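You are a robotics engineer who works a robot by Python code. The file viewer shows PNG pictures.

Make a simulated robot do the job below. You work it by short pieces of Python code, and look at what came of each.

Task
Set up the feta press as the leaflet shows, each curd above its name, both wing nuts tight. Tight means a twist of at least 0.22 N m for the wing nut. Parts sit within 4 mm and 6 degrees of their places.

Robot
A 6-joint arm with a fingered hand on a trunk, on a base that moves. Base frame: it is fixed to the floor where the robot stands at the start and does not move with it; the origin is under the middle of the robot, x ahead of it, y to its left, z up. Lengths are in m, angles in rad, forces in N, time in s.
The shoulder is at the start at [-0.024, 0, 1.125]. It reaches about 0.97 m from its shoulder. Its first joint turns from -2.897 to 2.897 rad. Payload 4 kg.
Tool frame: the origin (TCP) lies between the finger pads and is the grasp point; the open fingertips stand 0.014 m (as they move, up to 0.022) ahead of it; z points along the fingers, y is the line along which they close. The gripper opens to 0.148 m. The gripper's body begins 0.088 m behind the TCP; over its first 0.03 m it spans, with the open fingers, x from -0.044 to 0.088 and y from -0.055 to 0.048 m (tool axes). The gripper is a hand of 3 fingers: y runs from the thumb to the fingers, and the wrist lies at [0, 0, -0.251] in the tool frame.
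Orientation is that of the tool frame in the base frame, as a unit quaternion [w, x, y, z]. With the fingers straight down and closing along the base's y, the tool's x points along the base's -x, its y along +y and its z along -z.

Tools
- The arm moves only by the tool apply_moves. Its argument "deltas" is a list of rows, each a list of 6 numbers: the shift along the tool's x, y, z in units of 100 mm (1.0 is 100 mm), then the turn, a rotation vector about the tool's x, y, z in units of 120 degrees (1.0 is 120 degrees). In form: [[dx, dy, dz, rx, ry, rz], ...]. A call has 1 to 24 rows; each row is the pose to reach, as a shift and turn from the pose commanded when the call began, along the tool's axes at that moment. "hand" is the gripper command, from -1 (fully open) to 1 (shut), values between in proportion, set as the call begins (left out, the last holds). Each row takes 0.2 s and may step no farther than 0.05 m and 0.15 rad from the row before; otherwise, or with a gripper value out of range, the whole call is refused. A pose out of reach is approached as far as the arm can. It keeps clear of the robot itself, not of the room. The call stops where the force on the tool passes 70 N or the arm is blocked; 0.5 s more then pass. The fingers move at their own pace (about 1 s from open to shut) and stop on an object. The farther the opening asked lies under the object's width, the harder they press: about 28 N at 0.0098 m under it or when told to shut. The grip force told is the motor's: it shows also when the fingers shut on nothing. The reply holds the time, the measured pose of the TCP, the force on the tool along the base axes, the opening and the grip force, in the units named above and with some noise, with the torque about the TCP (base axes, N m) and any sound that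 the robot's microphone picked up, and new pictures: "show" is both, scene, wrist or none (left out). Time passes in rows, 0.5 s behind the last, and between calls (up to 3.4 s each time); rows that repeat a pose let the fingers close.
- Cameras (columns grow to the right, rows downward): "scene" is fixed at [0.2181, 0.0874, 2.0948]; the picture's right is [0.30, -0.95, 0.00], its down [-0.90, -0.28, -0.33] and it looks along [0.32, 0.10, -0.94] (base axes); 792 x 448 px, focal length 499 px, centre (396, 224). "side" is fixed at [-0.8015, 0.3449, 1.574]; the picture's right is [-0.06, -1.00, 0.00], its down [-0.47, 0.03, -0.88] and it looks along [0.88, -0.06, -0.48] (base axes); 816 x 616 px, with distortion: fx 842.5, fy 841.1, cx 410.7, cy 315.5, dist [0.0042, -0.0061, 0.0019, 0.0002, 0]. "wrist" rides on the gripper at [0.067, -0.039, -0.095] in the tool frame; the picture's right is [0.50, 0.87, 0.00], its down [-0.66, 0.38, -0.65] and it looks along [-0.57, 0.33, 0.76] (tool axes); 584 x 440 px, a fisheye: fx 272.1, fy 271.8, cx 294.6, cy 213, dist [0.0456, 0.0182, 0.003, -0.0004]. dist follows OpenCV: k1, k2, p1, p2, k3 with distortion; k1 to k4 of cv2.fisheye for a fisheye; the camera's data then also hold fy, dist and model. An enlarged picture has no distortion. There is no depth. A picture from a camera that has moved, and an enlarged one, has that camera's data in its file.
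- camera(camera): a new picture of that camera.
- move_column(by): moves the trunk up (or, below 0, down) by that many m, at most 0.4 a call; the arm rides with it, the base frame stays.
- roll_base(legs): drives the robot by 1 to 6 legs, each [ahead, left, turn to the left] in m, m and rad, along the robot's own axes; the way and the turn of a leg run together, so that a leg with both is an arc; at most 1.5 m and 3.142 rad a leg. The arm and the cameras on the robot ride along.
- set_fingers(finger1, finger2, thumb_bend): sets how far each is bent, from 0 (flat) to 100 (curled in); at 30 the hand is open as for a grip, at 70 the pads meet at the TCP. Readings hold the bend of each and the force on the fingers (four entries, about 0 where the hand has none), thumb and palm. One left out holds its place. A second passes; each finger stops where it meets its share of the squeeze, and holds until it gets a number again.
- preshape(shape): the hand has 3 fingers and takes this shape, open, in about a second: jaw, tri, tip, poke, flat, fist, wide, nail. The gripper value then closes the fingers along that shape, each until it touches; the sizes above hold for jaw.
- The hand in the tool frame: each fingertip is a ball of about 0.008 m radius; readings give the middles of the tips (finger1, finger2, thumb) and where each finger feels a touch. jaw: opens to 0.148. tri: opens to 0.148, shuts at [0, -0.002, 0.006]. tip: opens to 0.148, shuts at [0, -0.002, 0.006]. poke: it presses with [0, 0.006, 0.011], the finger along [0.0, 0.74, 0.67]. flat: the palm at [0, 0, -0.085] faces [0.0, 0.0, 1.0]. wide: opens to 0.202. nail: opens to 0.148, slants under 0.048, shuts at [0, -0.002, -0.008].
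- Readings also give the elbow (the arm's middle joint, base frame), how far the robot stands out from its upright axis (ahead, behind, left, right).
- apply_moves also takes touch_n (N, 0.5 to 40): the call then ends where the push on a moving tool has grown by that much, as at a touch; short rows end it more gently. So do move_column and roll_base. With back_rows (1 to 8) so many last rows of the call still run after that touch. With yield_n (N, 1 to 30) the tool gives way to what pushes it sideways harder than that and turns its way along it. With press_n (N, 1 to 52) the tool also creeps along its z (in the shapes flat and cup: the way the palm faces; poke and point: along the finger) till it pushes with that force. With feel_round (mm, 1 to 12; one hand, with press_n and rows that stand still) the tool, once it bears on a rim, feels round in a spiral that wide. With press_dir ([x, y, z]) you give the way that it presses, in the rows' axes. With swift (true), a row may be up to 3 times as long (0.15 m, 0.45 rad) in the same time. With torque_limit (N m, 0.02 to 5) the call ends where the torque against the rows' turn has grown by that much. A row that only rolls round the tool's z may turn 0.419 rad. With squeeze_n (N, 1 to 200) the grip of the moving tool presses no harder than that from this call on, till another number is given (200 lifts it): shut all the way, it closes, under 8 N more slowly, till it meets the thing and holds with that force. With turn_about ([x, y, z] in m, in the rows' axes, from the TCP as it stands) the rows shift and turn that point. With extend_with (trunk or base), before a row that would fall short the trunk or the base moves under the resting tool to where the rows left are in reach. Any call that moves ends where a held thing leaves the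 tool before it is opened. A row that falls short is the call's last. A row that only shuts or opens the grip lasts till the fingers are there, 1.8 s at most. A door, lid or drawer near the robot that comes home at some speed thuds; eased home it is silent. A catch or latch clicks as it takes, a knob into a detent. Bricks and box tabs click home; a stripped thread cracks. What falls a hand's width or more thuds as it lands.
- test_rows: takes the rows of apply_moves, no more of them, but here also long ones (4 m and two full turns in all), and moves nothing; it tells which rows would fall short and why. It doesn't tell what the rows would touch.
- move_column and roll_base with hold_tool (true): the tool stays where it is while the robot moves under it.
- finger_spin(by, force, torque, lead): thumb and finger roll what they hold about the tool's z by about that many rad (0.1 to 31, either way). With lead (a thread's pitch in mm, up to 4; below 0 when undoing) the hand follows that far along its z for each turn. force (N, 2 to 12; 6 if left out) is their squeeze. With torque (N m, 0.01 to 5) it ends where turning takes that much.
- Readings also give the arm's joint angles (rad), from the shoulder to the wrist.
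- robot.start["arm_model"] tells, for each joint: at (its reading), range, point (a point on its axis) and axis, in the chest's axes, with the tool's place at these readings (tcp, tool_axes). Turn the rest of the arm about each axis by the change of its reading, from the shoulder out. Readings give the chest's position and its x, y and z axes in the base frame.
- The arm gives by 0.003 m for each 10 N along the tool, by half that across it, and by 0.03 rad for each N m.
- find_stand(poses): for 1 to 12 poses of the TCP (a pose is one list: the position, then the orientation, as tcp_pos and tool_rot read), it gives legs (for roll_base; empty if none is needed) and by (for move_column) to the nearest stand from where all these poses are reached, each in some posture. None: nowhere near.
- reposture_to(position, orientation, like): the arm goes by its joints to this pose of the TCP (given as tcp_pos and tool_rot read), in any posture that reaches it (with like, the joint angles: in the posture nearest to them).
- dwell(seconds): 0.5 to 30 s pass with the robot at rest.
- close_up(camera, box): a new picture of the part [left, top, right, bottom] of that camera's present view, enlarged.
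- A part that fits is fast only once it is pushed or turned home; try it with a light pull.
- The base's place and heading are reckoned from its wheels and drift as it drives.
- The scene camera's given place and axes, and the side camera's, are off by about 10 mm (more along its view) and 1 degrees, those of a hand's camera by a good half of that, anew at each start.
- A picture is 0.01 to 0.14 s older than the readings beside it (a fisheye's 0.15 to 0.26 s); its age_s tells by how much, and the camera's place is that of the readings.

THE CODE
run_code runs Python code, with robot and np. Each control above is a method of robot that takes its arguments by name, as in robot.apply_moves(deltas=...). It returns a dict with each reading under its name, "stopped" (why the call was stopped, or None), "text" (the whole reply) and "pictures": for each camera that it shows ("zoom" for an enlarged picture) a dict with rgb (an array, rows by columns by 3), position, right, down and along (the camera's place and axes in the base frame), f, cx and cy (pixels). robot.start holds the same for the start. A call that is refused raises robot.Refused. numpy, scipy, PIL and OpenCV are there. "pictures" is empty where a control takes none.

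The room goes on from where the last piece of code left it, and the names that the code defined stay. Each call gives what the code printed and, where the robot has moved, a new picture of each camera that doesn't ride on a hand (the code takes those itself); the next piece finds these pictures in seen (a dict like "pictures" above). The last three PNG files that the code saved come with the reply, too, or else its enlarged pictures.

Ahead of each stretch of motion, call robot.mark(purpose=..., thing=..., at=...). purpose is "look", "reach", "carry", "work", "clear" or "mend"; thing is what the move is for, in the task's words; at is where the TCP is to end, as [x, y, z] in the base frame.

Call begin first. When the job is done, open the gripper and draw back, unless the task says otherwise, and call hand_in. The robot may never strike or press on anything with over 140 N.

Request:
begin()

```text
The code runs in /workdir/runs/start0.
t: 0.0
tcp_pos: [0.3247, 0.1158, 1.1526]
tool_rot: [0.0, 0.0, 1.0, 0.0]
wrist_force: [-0.7, 0.2, 0.1]
moment: [-0.02, -0.01, 0.0]
width: 0.1475
finger_force: 0.1
shape: jaw
bend: [30.0, 30.0, 30.0]
finger forces: [0.0, 0.0, 0.0, 0.0, 0.0, 0.0]
fingertips: [[0.0701, 0.041, 0.005], [-0.071, 0.0412, 0.0064], [0.0004, -0.082, 0.006]]
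joint angles: [-0.354, -0.133, 0.0, 1.972, -0.051, 1.178, -1.199]
elbow: [0.0174, -0.0027, 1.5005]
trunk travel left (down, up): [-0.275, 0.042]
robot x, y, heading: [-0.0006, 0.0022, 0.001]
stands out: [0.409, 0.278, 0.333, 0.26]
chest position: [-0.0541, -0.0002, 1.1289]
chest axes: [[0.9912, 0.0, -0.1322], [0.0, 1.0, 0.0], [0.1322, 0.0, 0.9912]]
at 0 s; pictures: scene, side
```

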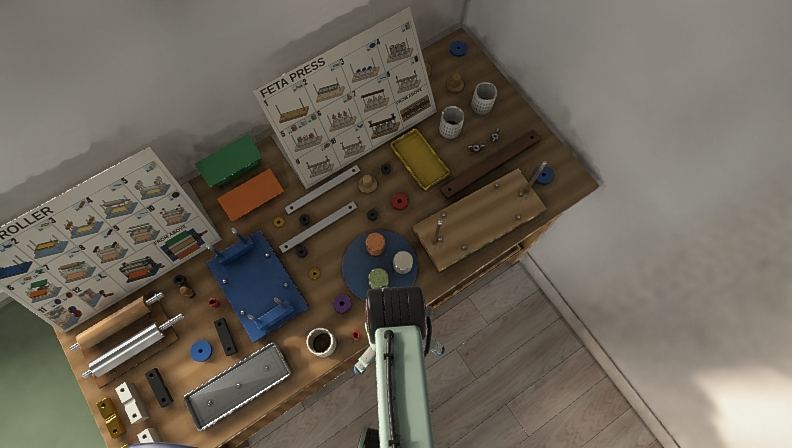

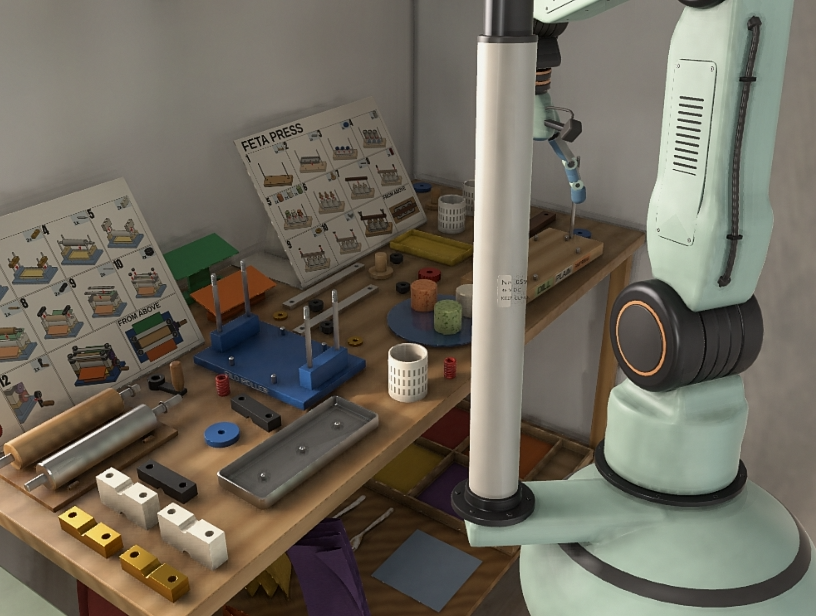

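```python
from PIL import Image
import cv2
print(robot.start.keys())
print(robot.start['arm_model'])
def save(p,name):
    Image.fromarray(np.asarray(p['rgb']).astype(np.uint8)).save(name)
r=robot.close_up(camera='scene',box=[250,0,450,200])
p=r['pictures']['zoom']; print(p['rgb'].shape, {k:v for k,v in p.items() if k!='rgb'})
save(p,'a.png')
r=robot.close_up(camera='side',box=[230,90,440,290])
p=r['pictures']['zoom']; print(p['rgb'].shape)
save(p,'b.png')
print(r['text'])
```

```text
dict_keys(['stopped', 'text', 't', 'tcp_pos', 'tool_rot', 'wrist_force', 'moment', 'width', 'finger_force', 'shape', 'bend', 'finger forces', 'fingertips', 'joint angles', 'elbow', 'trunk travel left (down, up)', 'robot x, y, heading', 'stands out', 'chest position', 'chest axes', 'pictures', 'arm_model'])
{'at': [-0.35517, -0.13352, 0.0, 1.97292, -0.04992, 1.1781, -1.19939], 'range': [[-2.86234, 2.86234], [-1.46608, 2.05949], [0.0, 0.0], [0.03491, 2.56563], [-2.86234, 2.86234], [-2.00713, 2.00713], [-3.00197, 3.00197]], 'point': [[0.03, 0.0, -0.1675], [0.03, 0.0, 0.0], [0.016, -0.0052, 0.1113], [0.0186, -0.0042, 0.3761], [0.1281, 0.0364, 0.3834], [0.3405, 0.1151, 0.3211], [0.3498, 0.1151, 0.2517]], 'axis': [[0.0, 0.0, -1.0], [-0.3477, 0.9376, 0.0], [0.0, 0.0, 0.0], [-0.3477, 0.9376, 0.0], [0.904, 0.3352, -0.2654], [-0.3597, 0.9318, -0.048], [0.1323, 0.0, -0.9912]], 'slides': [False, False, False, False, False, False, False], 'tcp': [0.3737, 0.1151, 0.0726], 'tool_axes': [[-0.9912, 0.0, -0.1323], [0.0, 1.0, 0.0], [0.1323, 0.0, -0.9912]]}
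(448, 792, 3) {'position': array([0.2181, 0.0874, 2.0948]), 'right': array([ 0.301 , -0.9536,  0.    ]), 'down': array([-0.8992, -0.2838, -0.333 ]), 'along': array([ 0.3176,  0.1002, -0.9429]), 'f': 1118.6, 'cx': 499.0, 'cy': 501.8, 'age_s': 0.036}
(612, 816, 3)
3.05 times; it has an f, cx and cy of its own
at 0 s; pictures: a.png, b.png
```

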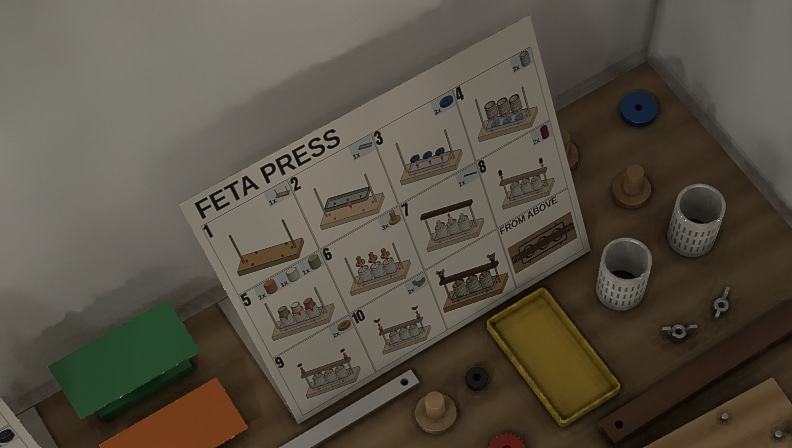

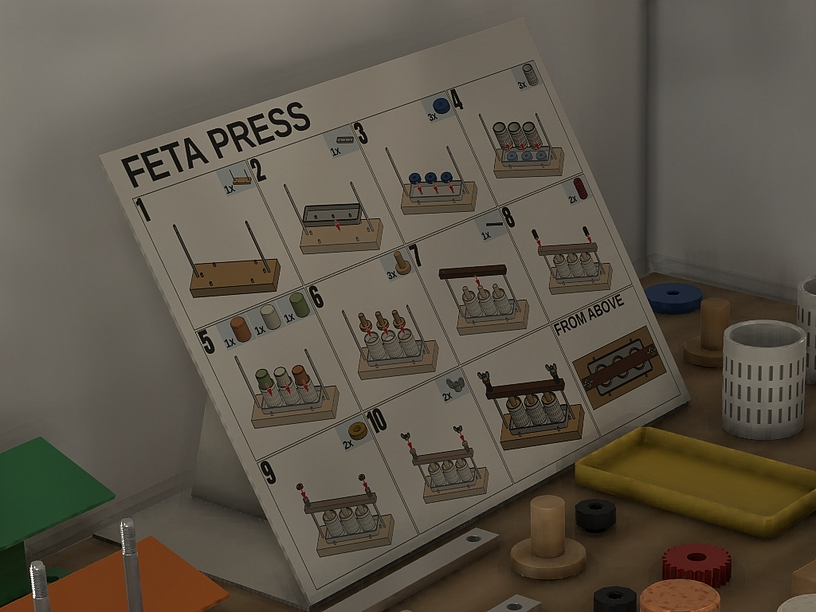

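```python
def zoom(cam,box,name=None):
    r=robot.close_up(camera=cam,box=box)
    p=r['pictures']['zoom']
    if name: save(p,name)
    return p
def zb(cam,box,name,g=1.5):
    p=zoom(cam,box)
    Image.fromarray(np.clip(np.asarray(p['rgb']).astype(float)*g,0,255).astype(np.uint8)).save(name)
    return p
zb('side',[240,125,340,200],'a.png')
zb('side',[320,100,420,175],'b.png')
zb('side',[260,180,360,255],'c.png')
```

```text
at 0 s; pictures: a.png, b.png, c.png
```

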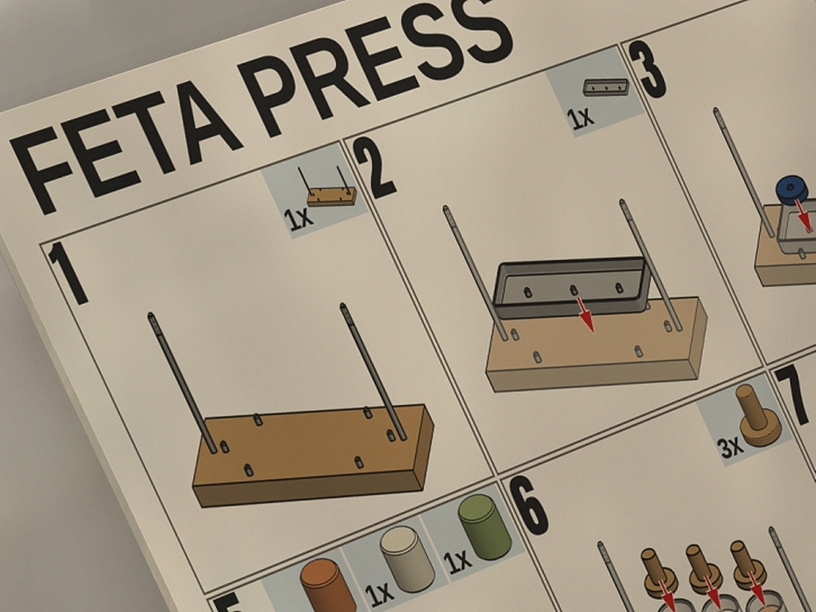

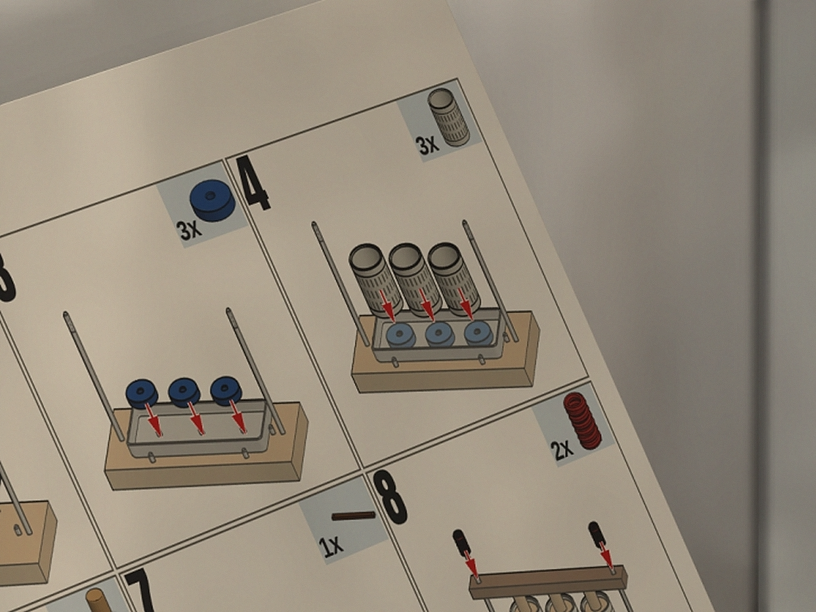

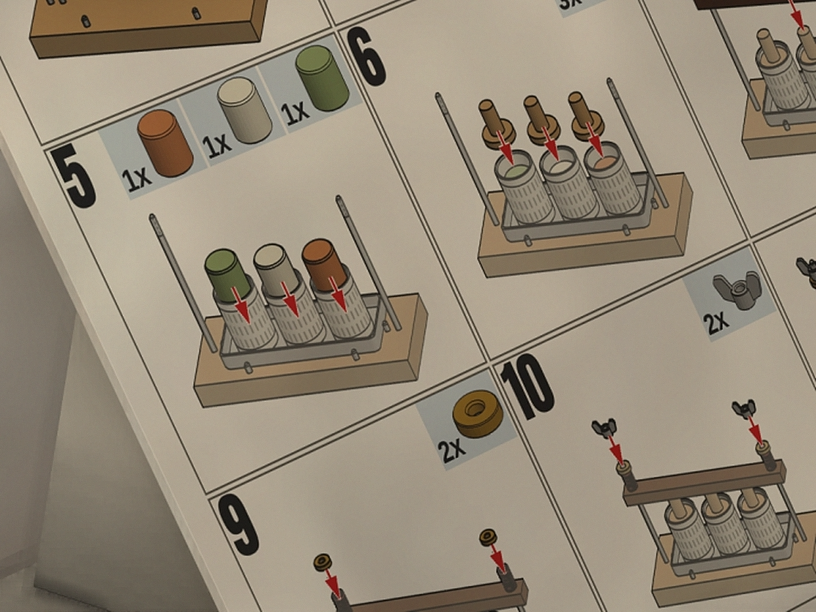

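```python
zb('side',[330,150,430,225],'a.png')
zb('side',[275,210,375,285],'b.png')
zb('side',[340,185,440,260],'c.png')
```

```text
at 0 s; pictures: a.png, b.png, c.png
```

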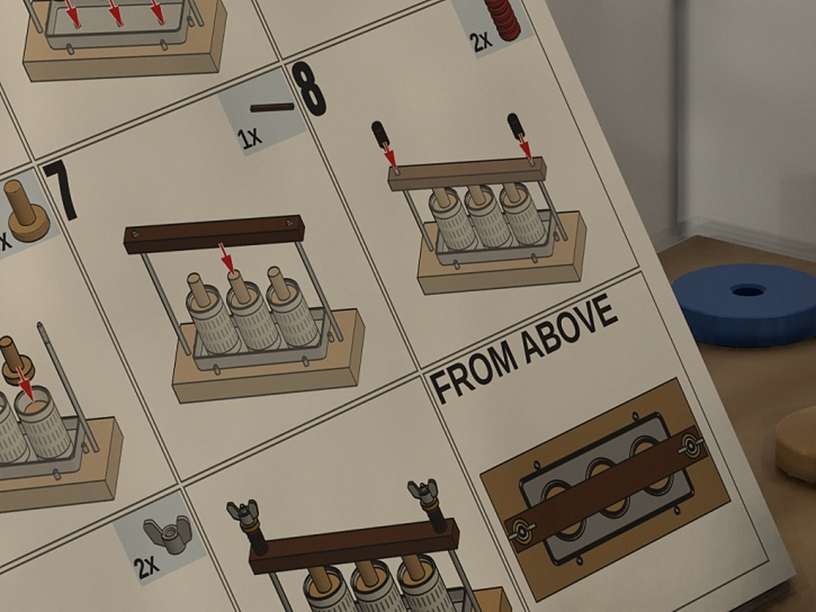

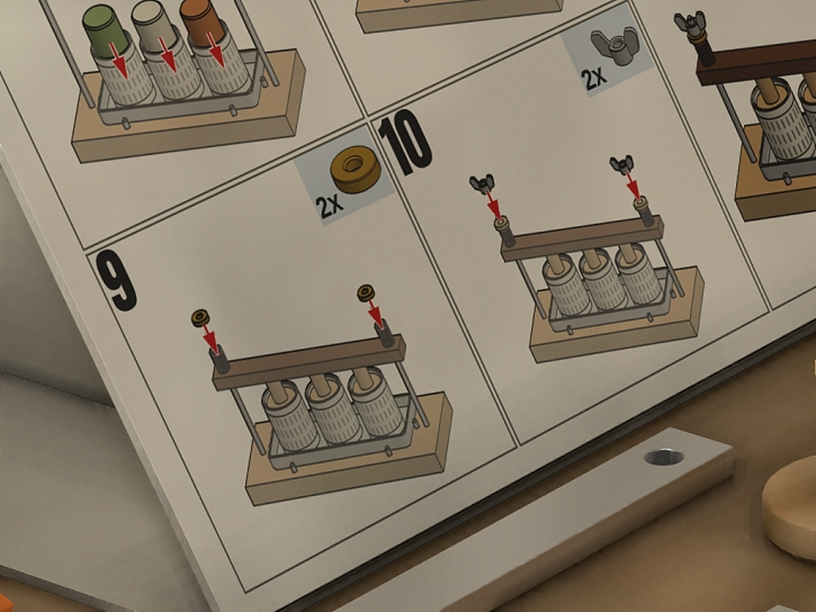

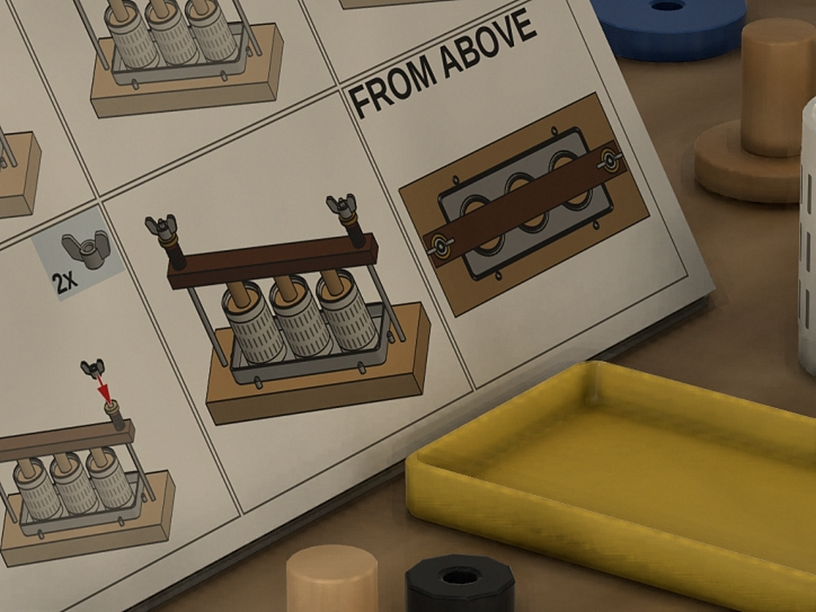

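```python
zb('scene',[400,20,620,150],'a.png')
zb('scene',[390,130,610,280],'b.png')
zb('scene',[250,150,450,290],'c.png')
```

```text
at 0 s; pictures: a.png, b.png, c.png
```

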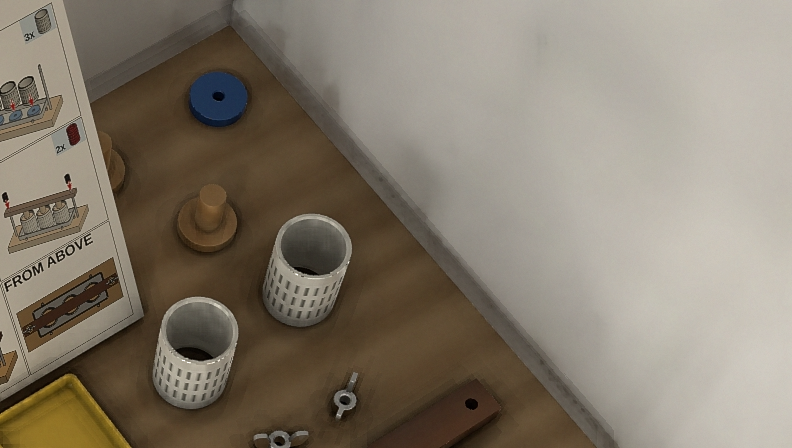

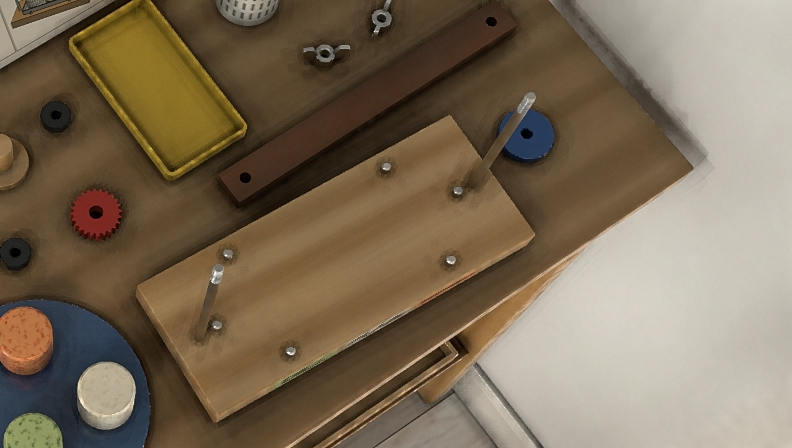

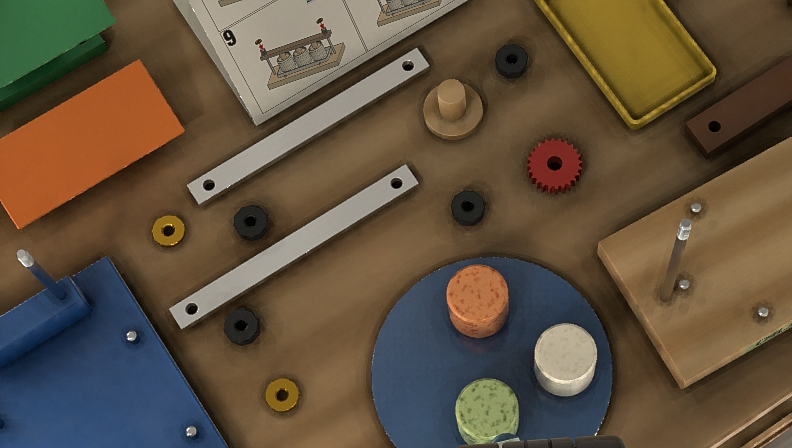

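```python
zb('scene',[250,250,450,380],'a.png')
zb('scene',[140,290,340,440],'b.png')
zb('side',[500,170,660,320],'c.png')
```

```text
at 0 s; pictures: a.png, b.png, c.png
```

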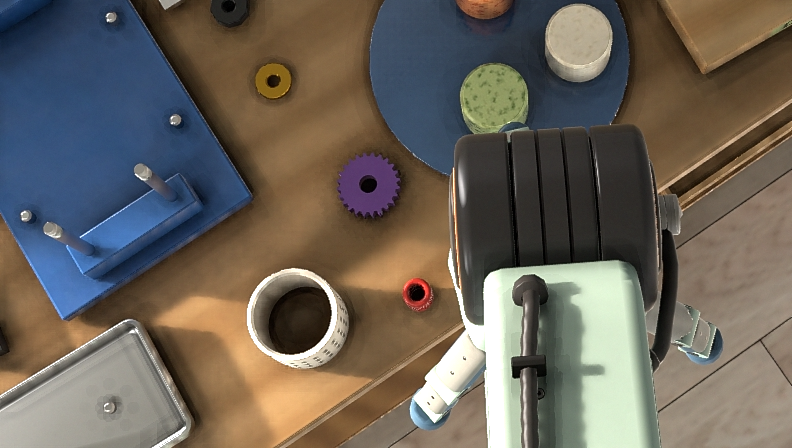

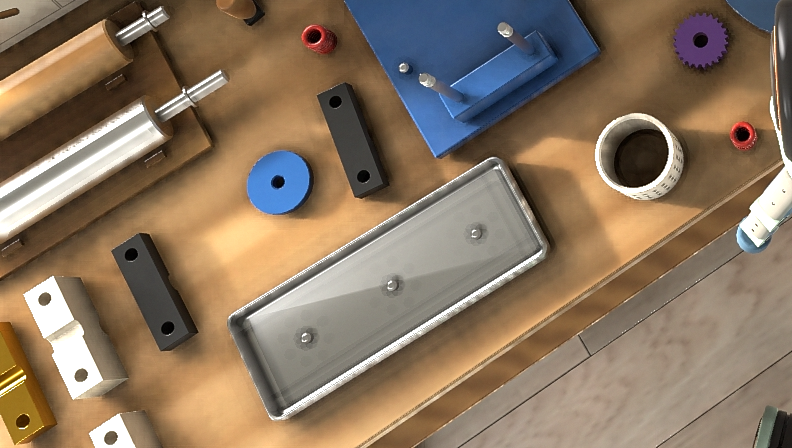

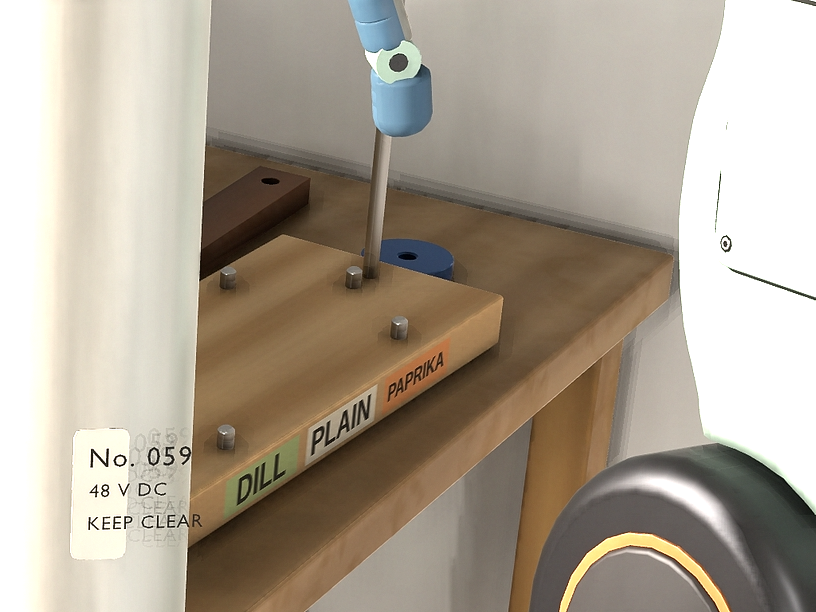

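```python
r=robot.camera(camera='wrist')
print(r['text'])
p=r['pictures']['wrist']; print({k:v for k,v in p.items() if k!='rgb'})
W0=p
Image.fromarray(p['rgb']).resize((1168,880),Image.LANCZOS).save('a.png')
zb('scene',[400,20,520,110],'b.png',1.8)
zb('side',[380,160,500,250],'c.png',1.6)
for c in ['scene','side']:
    print({k:v for k,v in robot.start['pictures'][c].items() if k!='rgb'})
```

```text
taken
{'position': array([0.2589, 0.0769, 1.2467]), 'right': array([-5.002e-01,  8.659e-01, -4.000e-04]), 'down': array([0.6546, 0.3784, 0.6544]), 'along': array([ 0.5668,  0.3271, -0.7562]), 'f': 272.1, 'cx': 294.6, 'cy': 213.0, 'fy': 271.8, 'dist': array([ 0.0456,  0.0182,  0.003 , -0.0004]), 'model': 'fisheye', 'age_s': 0.211}
{'position': array([0.2181, 0.0874, 2.0948]), 'right': array([ 0.301 , -0.9536,  0.    ]), 'down': array([-0.8992, -0.2838, -0.333 ]), 'along': array([ 0.3176,  0.1002, -0.9429]), 'f': 499.4, 'cx': 396.0, 'cy': 224.0, 'age_s': 0.036}
{'position': array([-0.8015,  0.3449,  1.574 ]), 'right': array([-0.0647, -0.9979,  0.    ]), 'down': array([-0.475 ,  0.0308, -0.8795]), 'along': array([ 0.8776, -0.0569, -0.476 ]), 'f': 842.5, 'cx': 410.7, 'cy': 315.5, 'fy': 841.1, 'dist': array([ 0.0042, -0.0061,  0.0019,  0.0002,  0.    ]), 'model': 'radial', 'age_s': 0.019}
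at 0 s; pictures: a.png, b.png, c.png
```

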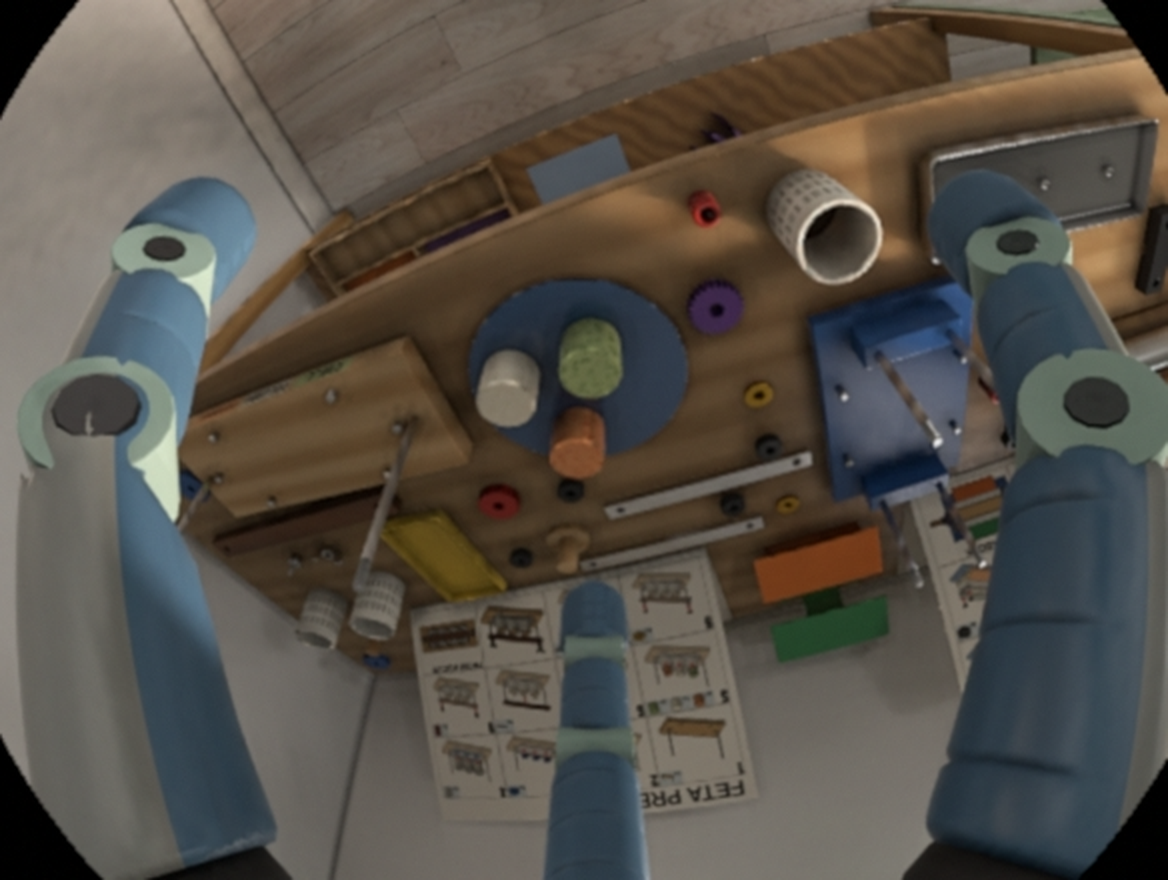

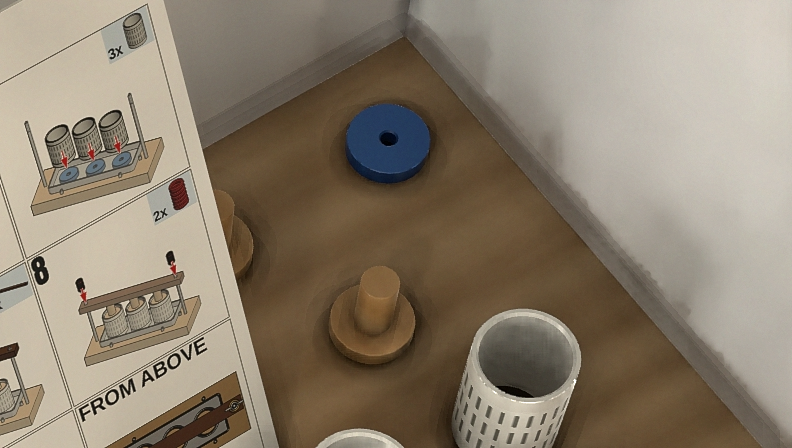

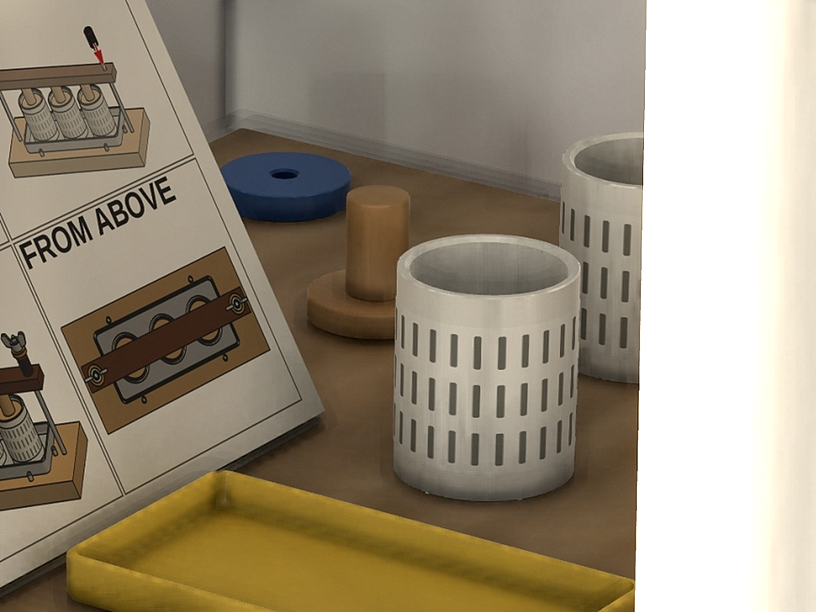

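```python
lib = r'''
import numpy as np, cv2
from PIL import Image, ImageDraw
from scipy.spatial.transform import Rotation as Rot
from scipy.optimize import least_squares
def camR(p): return np.array([p['right'],p['down'],p['along']],float).T
def orth(R):
    u,s,vt=np.linalg.svd(R); return u@vt
def ray_cam(p,u,v):
    fx=p['f']; fy=p.get('fy',fx)
    K=np.array([[fx,0,p['cx']],[0,fy,p['cy']],[0,0,1.]])
    m=p.get('model')
    if m=='fisheye':
        xd=(u-p['cx'])/fx; yd=(v-p['cy'])/fy; td=np.hypot(xd,yd); k=p['dist']; t=td
        for _ in range(20):
            t=td/(1+k[0]*t**2+k[1]*t**4+k[2]*t**6+k[3]*t**8)*0.7+0.3*t
        d=np.array([np.sin(t)*xd/max(td,1e-9),np.sin(t)*yd/max(td,1e-9),np.cos(t)])
    elif m=='radial':
        q=cv2.undistortPoints(np.array([[[u,v]]],float),K,np.array(p['dist'],float))[0,0]; d=np.array([q[0],q[1],1])
    else:
        d=np.array([(u-p['cx'])/fx,(v-p['cy'])/fy,1.])
    return d/np.linalg.norm(d)
def ray(p,u,v): return np.array(p['position'],float), orth(camR(p))@ray_cam(p,u,v)
def proj(p,X):
    X=np.atleast_2d(np.array(X,float)); c=(X-np.array(p['position']))@orth(camR(p))
    fx=p['f']; fy=p.get('fy',fx); m=p.get('model')
    if m=='fisheye':
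        r=np.hypot(c[:,0],c[:,1]); t=np.arctan2(r,c[:,2]); k=p['dist']
        td=t*(1+k[0]*t**2+k[1]*t**4+k[2]*t**6+k[3]*t**8); s=td/np.maximum(r,1e-12); x=c[:,0]*s; y=c[:,1]*s
    else:
        x=c[:,0]/c[:,2]; y=c[:,1]/c[:,2]
        if m=='radial':
            k1,k2,p1,p2,k3=p['dist']; r2=x*x+y*y; s=1+k1*r2+k2*r2**2+k3*r2**3
            x,y=x*s+2*p1*x*y+p2*(r2+2*x*x), y*s+p1*(r2+2*y*y)+2*p2*x*y
    o=np.stack([fx*x+p['cx'],fy*y+p['cy']],1)
    return o[0] if len(o)==1 else o
def onz(p,u,v,z):
    o,d=ray(p,u,v); return o+d*(z-o[2])/d[2]
def tri(obs):
    A=np.zeros((3,3)); b=np.zeros(3); rs=[]
    for p,u,v in obs:
        o,d=ray(p,u,v); M=np.eye(3)-np.outer(d,d); A+=M; b+=M@o; rs.append((M,o))
    X=np.linalg.solve(A,b)
    return X,[round(float(np.linalg.norm(M@(X-o))),4) for M,o in rs]
'''
open('lib.py','w').write(lib); exec(lib)
np.set_printoptions(precision=4,suppress=True,linewidth=160)
S1=zb('scene',[390,130,610,280],'a.png')
D1=zb('side',[500,170,660,320],'b.png',1.0)
Wz=zb('wrist',[80,150,280,320],'c.png',1.3)
print({k:v for k,v in Wz.items() if k!='rgb'})
```

```text
{'position': array([0.2589, 0.0769, 1.2467]), 'right': array([-0.5002,  0.8659, -0.0004]), 'down': array([0.6546, 0.3784, 0.6544]), 'along': array([ 0.5668,  0.3271, -0.7562]), 'f': 611.4, 'cx': 616.6, 'cy': 225.4, 'age_s': 0.211}
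at 0 s; pictures: a.png, b.png, c.png
```

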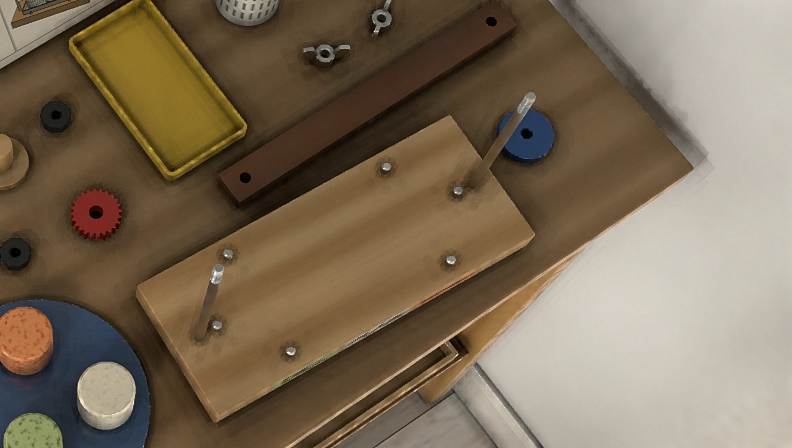

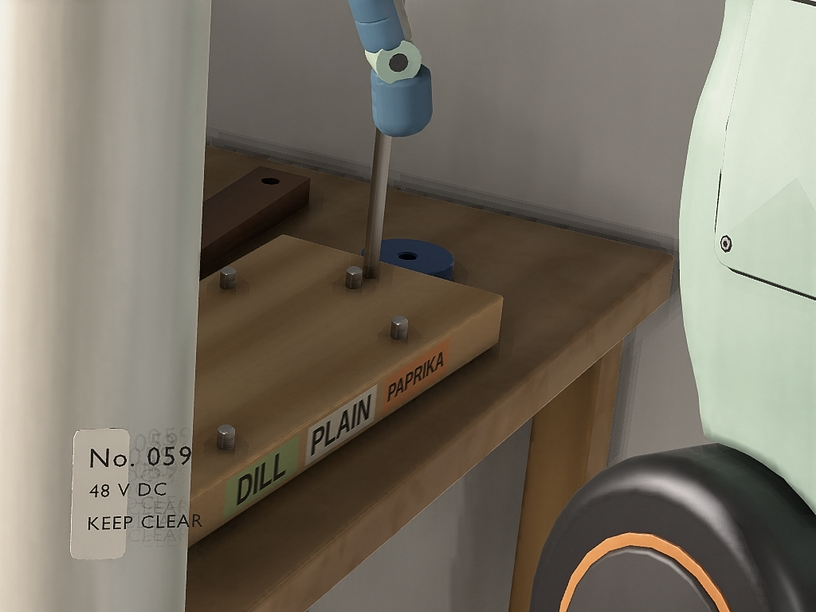

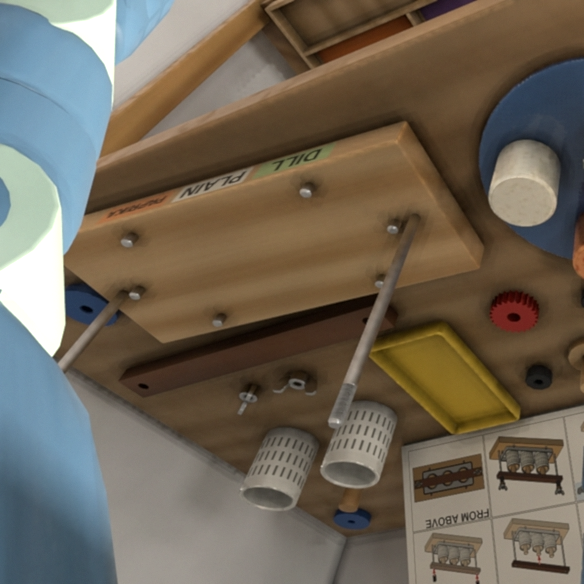

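```python
S2=zb('scene',[190,190,410,370],'a.png',1.2)
D2=zb('side',[200,250,480,440],'b.png',1.2)
Wz2=zb('wrist',[280,70,480,280],'c.png',1.3)
```

```text
at 0 s; pictures: a.png, b.png, c.png
```

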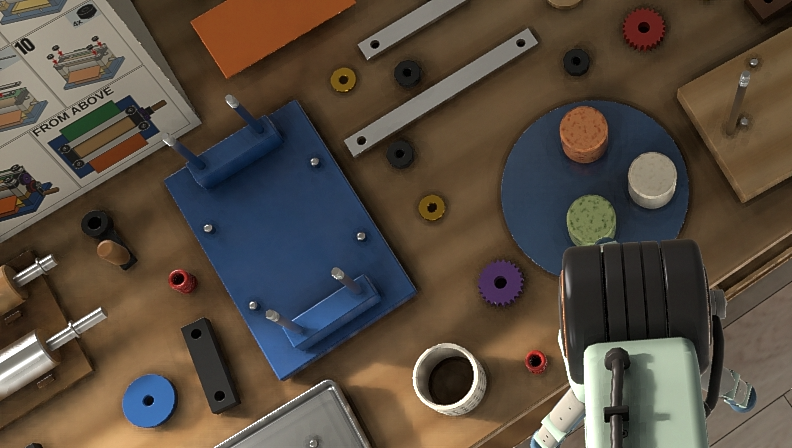

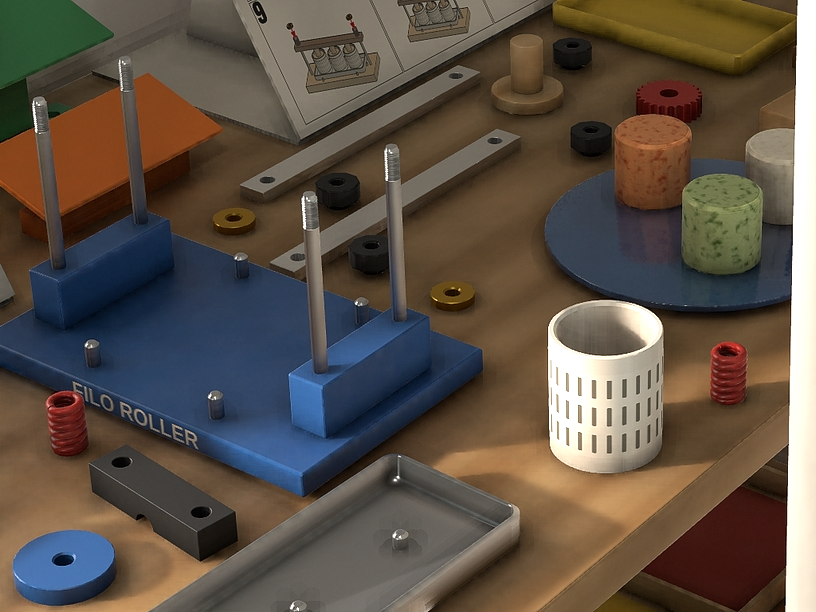

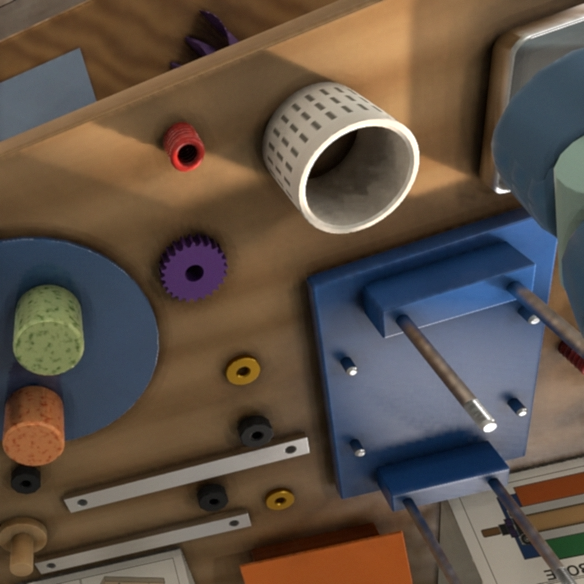

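```python
pts={
'pinFL':[(S1,291,351),(D1,226,430),(Wz,306,191)],
'pinFR':[(S1,451,260),(D1,399,320),(Wz,127,241)],
'pinR':[(S1,457.5,190.5),(D1,353.5,270),(Wz,134,294)],
'pinBR':[(S1,386.5,167),(D1,228,271),(Wz,217.5,321)],
'barR':[(S1,491,21),(D1,270,181),(Wz,144,386)],
'discR':[(S1,527,133),(D1,407,256),(Wz,87,310)],
'gearRed':[(S1,96,212),(Wz,514,317),(D2,668,93)],
'rodL':[(S1,218,268),(Wz,334,424)],
'w1':[(S2,343,79),(D2,233,218),(Wz2,280,499)],
'w2':[(S2,431.5,207),(D2,452,292),(Wz2,243,371)],
'al1':[(S2,361,141),(D2,296,258),(Wz2,291,450)],
'al2':[(S2,522,43),(D2,494,140),(Wz2,83,502.5)],
'al3':[(S2,375,44),(D2,267,180),(Wz2,234,523)],
'spr1':[(S2,536,361),(D2,729,349),(Wz2,187,154)],
'frodA':[(S2,336,272),(D2,391,147),(Wz2,489,426)],
'fpin1':[(S2,315,161),(D2,241,257),(Wz2,360,452)],
'fpin2':[(S2,361,236),(D2,361,301),(Wz2,352,370)],
'fpin3':[(S2,208,228),(D2,92,343),(Wz2,523,411)],
'mould':[(S2,447,377),(D2,605,328),(Wz2,359,176)],
'disc':[(S2,148.5,400),(D2,63.5,560)],
'purple':[(S2,500,283),(Wz2,194.5,272.5)],
}
for k,o in pts.items():
    print(k,*tri(o), tri([o[0],o[-1]])[0])
```

```text
pinFL [0.6164 0.0214 0.8846] [0.0098, 0.0043, 0.0057] [0.6154 0.0237 0.8878]
pinFR [ 0.7362 -0.0895  0.8859] [0.0101, 0.0045, 0.007] [ 0.7321 -0.086   0.8936]
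pinR [ 0.8017 -0.0811  0.8858] [0.0108, 0.0053, 0.0073] [ 0.7974 -0.0776  0.8936]
pinBR [ 0.806  -0.0161  0.8847] [0.0104, 0.0058, 0.006] [ 0.8031 -0.013   0.8905]
barR [ 0.9909 -0.0765  0.8618] [0.0113, 0.0083, 0.0066] [ 0.9854 -0.0719  0.8708]
discR [ 0.8911 -0.1327  0.8561] [0.0106, 0.0069, 0.0072] [ 0.8845 -0.1276  0.8669]
gearRed [0.6977 0.219  0.86  ] [0.0101, 0.0023, 0.0082] [0.6964 0.2201 0.8607]
rodL [0.6059 0.1005 1.06  ] [0.0065, 0.0065] [0.6059 0.1005 1.06  ]
w1 [0.5446 0.5037 0.8562] [0.0116, 0.0106, 0.003] [0.5536 0.5216 0.8379]
w2 [0.4435 0.3672 0.8552] [0.0103, 0.0083, 0.0033] [0.4516 0.3831 0.8301]
al1 [0.4869 0.4608 0.8587] [0.0101, 0.0094, 0.0018] [0.4938 0.476  0.8423]
al2 [0.6416 0.339  0.8564] [0.0093, 0.0091, 0.0006] [0.6493 0.3482 0.8458]
al3 [0.5915 0.4856 0.8587] [0.0111, 0.011, 0.0017] [0.6003 0.501  0.8444]
spr1 [0.327  0.2138 0.8798] [0.009, 0.0046, 0.0052] [0.3343 0.2287 0.8251]
frodA [0.3352 0.3937 1.0063] [0.0082, 0.0074, 0.0024] [0.3375 0.4048 0.9967]
fpin1 [0.4469 0.4894 0.8828] [0.0108, 0.0098, 0.003] [0.453  0.5064 0.866 ]
fpin2 [0.3895 0.4173 0.8827] [0.0101, 0.0081, 0.0036] [0.3947 0.4336 0.8614]
fpin3 [0.3503 0.5623 0.886 ] [0.0114, 0.0094, 0.0041] [0.3532 0.5811 0.8692]
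mould [0.2838 0.2838 0.9219] [0.0084, 0.0047, 0.005] [0.2853 0.2958 0.8968]
disc [0.1836 0.5576 0.8653] [0.0095, 0.0095] [0.1836 0.5576 0.8653]
purple [0.3987 0.2883 0.8286] [0.0009, 0.0009] [0.3987 0.2883 0.8286]
at 0 s; pictures: none, as the robot has not moved
```

```python
def q2R(q): return Rot.from_quat([q[1],q[2],q[3],q[0]]).as_matrix()
def R2q(R):
    q=Rot.from_matrix(R).as_quat(); return np.array([q[3],q[0],q[1],q[2]])
st=robot.start
T0=np.array(st['tcp_pos']); R0=q2R(st['tool_rot'])
tips=T0+np.array(st['fingertips'])@R0.T
def draw(p,P,name,g=1.3,rad=None,scale=1,col=(255,0,0)):
    im=Image.fromarray(np.clip(np.asarray(p['rgb']).astype(float)*g,0,255).astype(np.uint8))
    if scale!=1: im=im.resize((int(im.width*scale),int(im.height*scale)),Image.LANCZOS)
    d=ImageDraw.Draw(im)
    for X in P:
        u,v=(proj(p,X)+0.5)*scale-0.5
        r=2 if rad is None else scale*rad*p['f']/np.linalg.norm(np.array(X)-p['position'])
        d.ellipse([u-r,v-r,u+r,v+r],outline=col)
    im.save(name)
Sf=zoom('scene',[330,270,470,390]); draw(Sf,tips,'a.png',rad=0.008)
Df=zoom('side',[500,90,640,220]); draw(Df,tips,'b.png',rad=0.008)
draw(W0,tips,'c.png',rad=0.008,scale=2)
```

```text
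at 0 s; pictures: a.png, b.png, c.png
```

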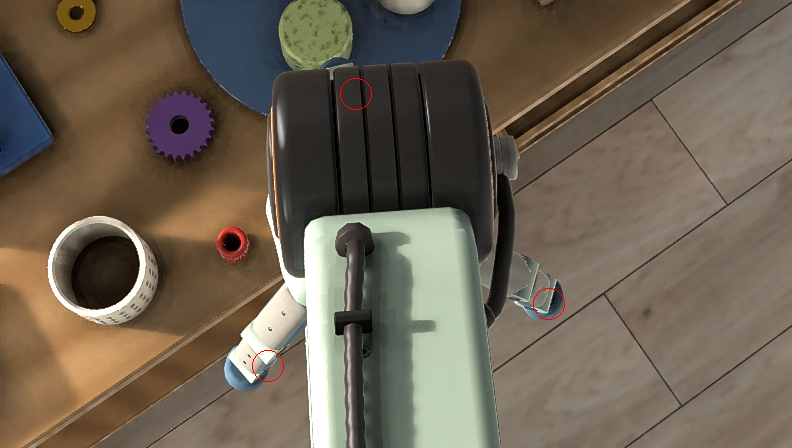

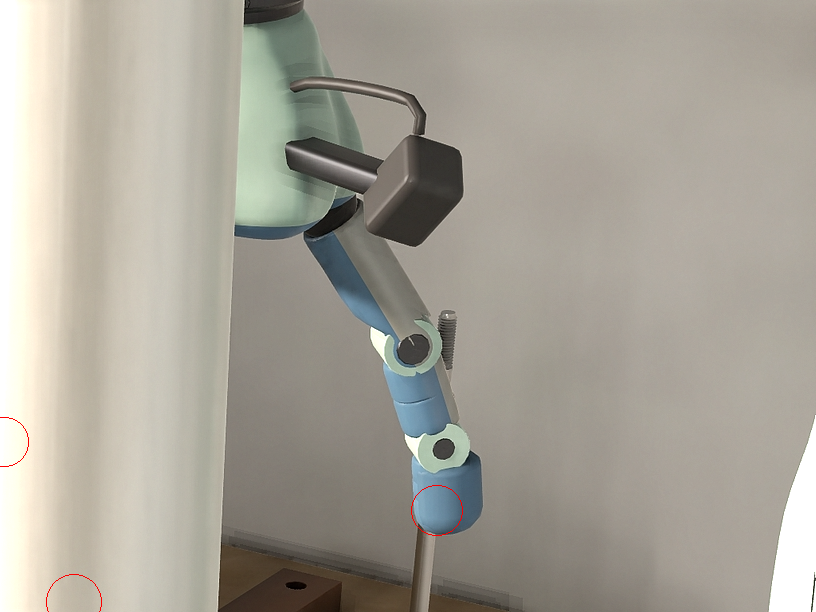

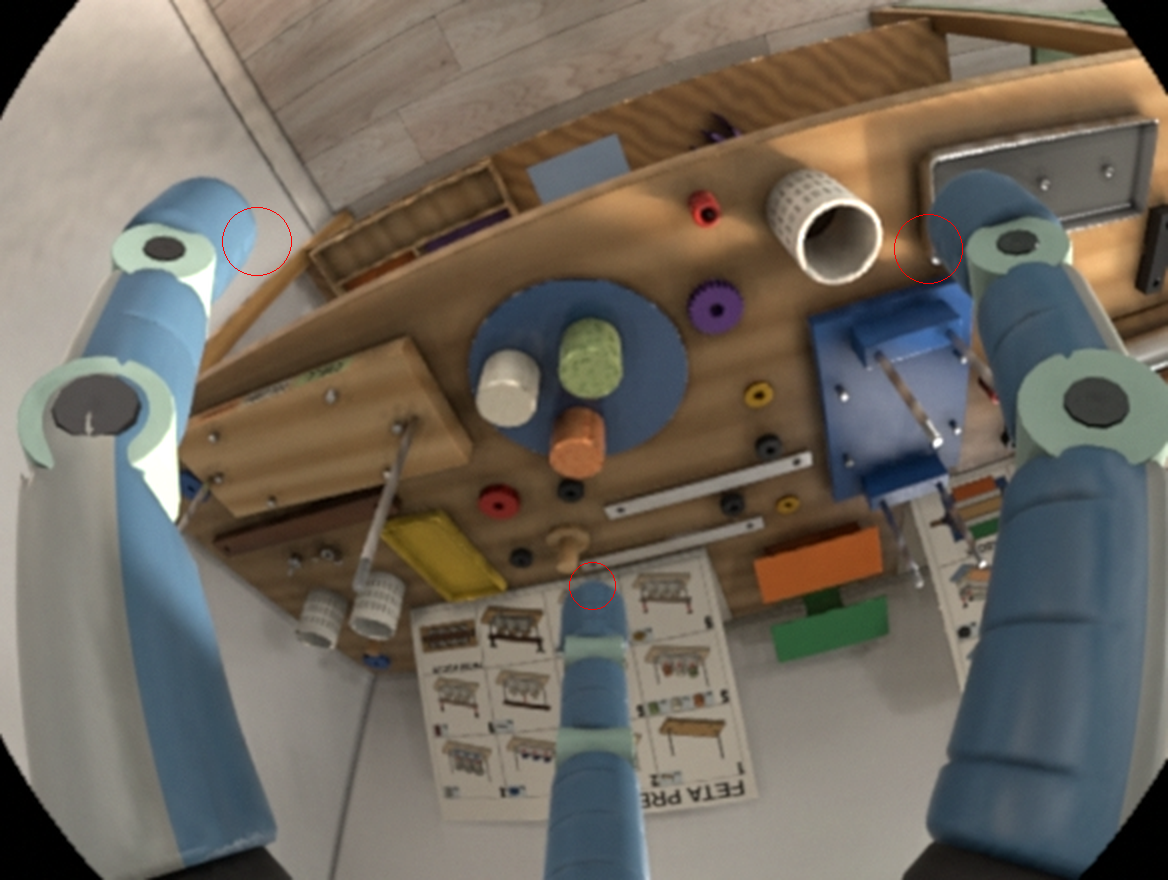

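```python
def camname(p):
    pos=np.array(p['position'])
    return 'scene' if pos[2]>2 else ('side' if pos[0]<-0.7 else 'wrist')
def corr(p,c):
    q=dict(p); R=orth(camR(p)); q['position']=np.array(p['position'])+R@c[:3]
    R=R@Rot.from_rotvec(c[3:]).as_matrix(); q['right'],q['down'],q['along']=R.T; return q
names=list(pts); X0=np.array([tri(pts[k])[0] for k in names])
cams=['scene','side','wrist']
sig={'scene':[.007,.007,.014]+[.012]*3,'side':[.007,.007,.014]+[.012]*3,'wrist':[.004,.004,.006]+[.007]*3}
same=[['pinFL','pinFR','pinR','pinBR'],['w1','w2'],['al1','al2','al3'],['fpin1','fpin2','fpin3'],['disc','discR']]
fo=[(Sf,tips[0]+0.005*np.array([-.866,.5,0]),(245,369)),(Sf,tips[2]+np.array([0,-.005,0]),(542,299)),(Df,tips[2]+np.array([0,-.005,0]),(447,505))]
def res(x):
    C={c:x[6*i:6*i+6] for i,c in enumerate(cams)}; X=x[18:].reshape(-1,3); r=[]
    for k,Xk in zip(names,X):
        for p,u,v in pts[k]:
            r+=list((proj(corr(p,C[camname(p)]),Xk)-[u,v])/1.0)
    for c in cams: r+=list(C[c]/sig[c])
    for g in same:
        z=np.array([X[names.index(k),2] for k in g]); r+=list((z-z.mean())/0.0005)
    for p,P,uv in fo: r+=list((proj(corr(p,C[camname(p)]),P)-uv)/6.0)
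    return np.array(r)
s=least_squares(res,np.r_[np.zeros(18),X0.ravel()])
CC={c:s.x[6*i:6*i+6] for i,c in enumerate(cams)}
print(CC, np.sqrt(np.mean(s.fun**2)))
XP=dict(zip(names,s.x[18:].reshape(-1,3)))
for k in names: print(k,XP[k])
print(s.fun[-6:])
cov=np.linalg.inv(s.jac.T@s.jac); print(np.sqrt(np.diag(cov))[:24])
```

```text
{'scene': array([-0.0002, -0.0001,  0.0115, -0.0073,  0.0096,  0.0028]), 'side': array([ 0.0042,  0.0058, -0.0142,  0.0032, -0.0042,  0.0005]), 'wrist': array([ 0.0002, -0.0004,  0.0115,  0.0028, -0.003 ,  0.0053])} 0.4194710362592409
pinFL [0.6112 0.0189 0.8855]
pinFR [ 0.7307 -0.0915  0.8856]
pinR [ 0.7954 -0.0833  0.8856]
pinBR [ 0.7985 -0.0185  0.8856]
barR [ 0.9818 -0.0793  0.8621]
discR [ 0.8839 -0.135   0.8557]
gearRed [0.6919 0.214  0.8609]
rodL [0.6016 0.0954 1.0555]
w1 [0.5451 0.4981 0.8524]
w2 [0.444  0.3621 0.8524]
al1 [0.4878 0.4557 0.8549]
al2 [0.6387 0.3334 0.8551]
al3 [0.5912 0.4798 0.855 ]
spr1 [0.3284 0.2101 0.8771]
frodA [0.3383 0.3891 1.0018]
fpin1 [0.4484 0.4843 0.8784]
fpin2 [0.3914 0.4126 0.8785]
fpin3 [0.354  0.5589 0.8788]
mould [0.2861 0.2801 0.9182]
disc [0.1852 0.5542 0.8558]
purple [0.3909 0.2692 0.8621]
[-0.2959 -0.4553  0.394  -0.1322 -0.0026  0.8093]
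[0.004  0.0048 0.0075 0.0047 0.0039 0.0043 0.0048 0.0035 0.0101 0.0027 0.0037 0.0034 0.0018 0.0018 0.0024 0.0036 0.0031 0.0035 0.0042 0.0021 0.0037 0.0053
 0.0028 0.0038]
at 0 s; pictures: none, as the robot has not moved
```

```python
def cz(cam,box):
    p=zoom(cam,box); return corr(p,CC[cam])
ZT=0.846
# table axes from the base board's front edge
S1c=corr(S1,CC['scene'])
a=onz(S1c,289,447,ZT); b=onz(S1c,693,169,ZT); print(a,b)
e=(b-a); e/=np.linalg.norm(e); n=np.array([-e[1],e[0],0]); print(e,n,np.degrees(np.arctan2(e[1],e[0])), a@n, b@e)
def sd(X): X=np.array(X,float); return np.array([X[0]*e[0]+X[1]*e[1],X[0]*n[0]+X[1]*n[1],X[2]])
def xy(s,d,z): return s*e+d*n+np.array([0,0,z])
def rect(ps,s0,s1,d0,d1,z,ppm,g=1.5):
    ss,dd=np.meshgrid(np.arange(s0,s1,1/ppm),np.arange(d1,d0,-1/ppm))
    P=ss[...,None]*e+dd[...,None]*n+np.array([0,0,z]); out=np.zeros(ss.shape+(3,),np.uint8)
    for p in ps:
        uv=proj(p,P.reshape(-1,3)).reshape(ss.shape+(2,)).astype(np.float32); im=np.asarray(p['rgb'])
        m=(uv[...,0]>=0)&(uv[...,0]<im.shape[1]-1)&(uv[...,1]>=0)&(uv[...,1]<im.shape[0]-1)
        o=cv2.remap(im,uv[...,0],uv[...,1],cv2.INTER_CUBIC); out[m]=o[m]
    return np.clip(out*g,0,255).astype(np.uint8)
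tiles=[cz('scene',[x,y,x+264,y+149]) for x in (60,230,380) for y in (10,150,299)]
im=Image.fromarray(rect(tiles,-0.5,0.9,0.25,1.1,ZT+0.005,1100)); d=ImageDraw.Draw(im)
for s_ in np.arange(-0.5,0.9,0.1):
    d.line([((s_+0.5)*1100,0),((s_+0.5)*1100,im.height)],fill=(0,255,255),width=1); d.text(((s_+0.5)*1100+2,2),'%.1f'%s_,fill=(255,0,0))
for d_ in np.arange(0.3,1.1,0.1):
    d.line([(0,(1.1-d_)*1100),(im.width,(1.1-d_)*1100)],fill=(0,255,255),width=1); d.text((2,(1.1-d_)*1100),'%.1f'%d_,fill=(255,0,0))
im.save('a.png')
```

```text
[ 0.5419 -0.0032  0.846 ] [ 0.8988 -0.2878  0.846 ]
[ 0.7818 -0.6235  0.    ] [0.6235 0.7818 0.    ] -38.572115823665875 0.335380040565993 0.8821449403983972
at 0 s; pictures: a.png
```

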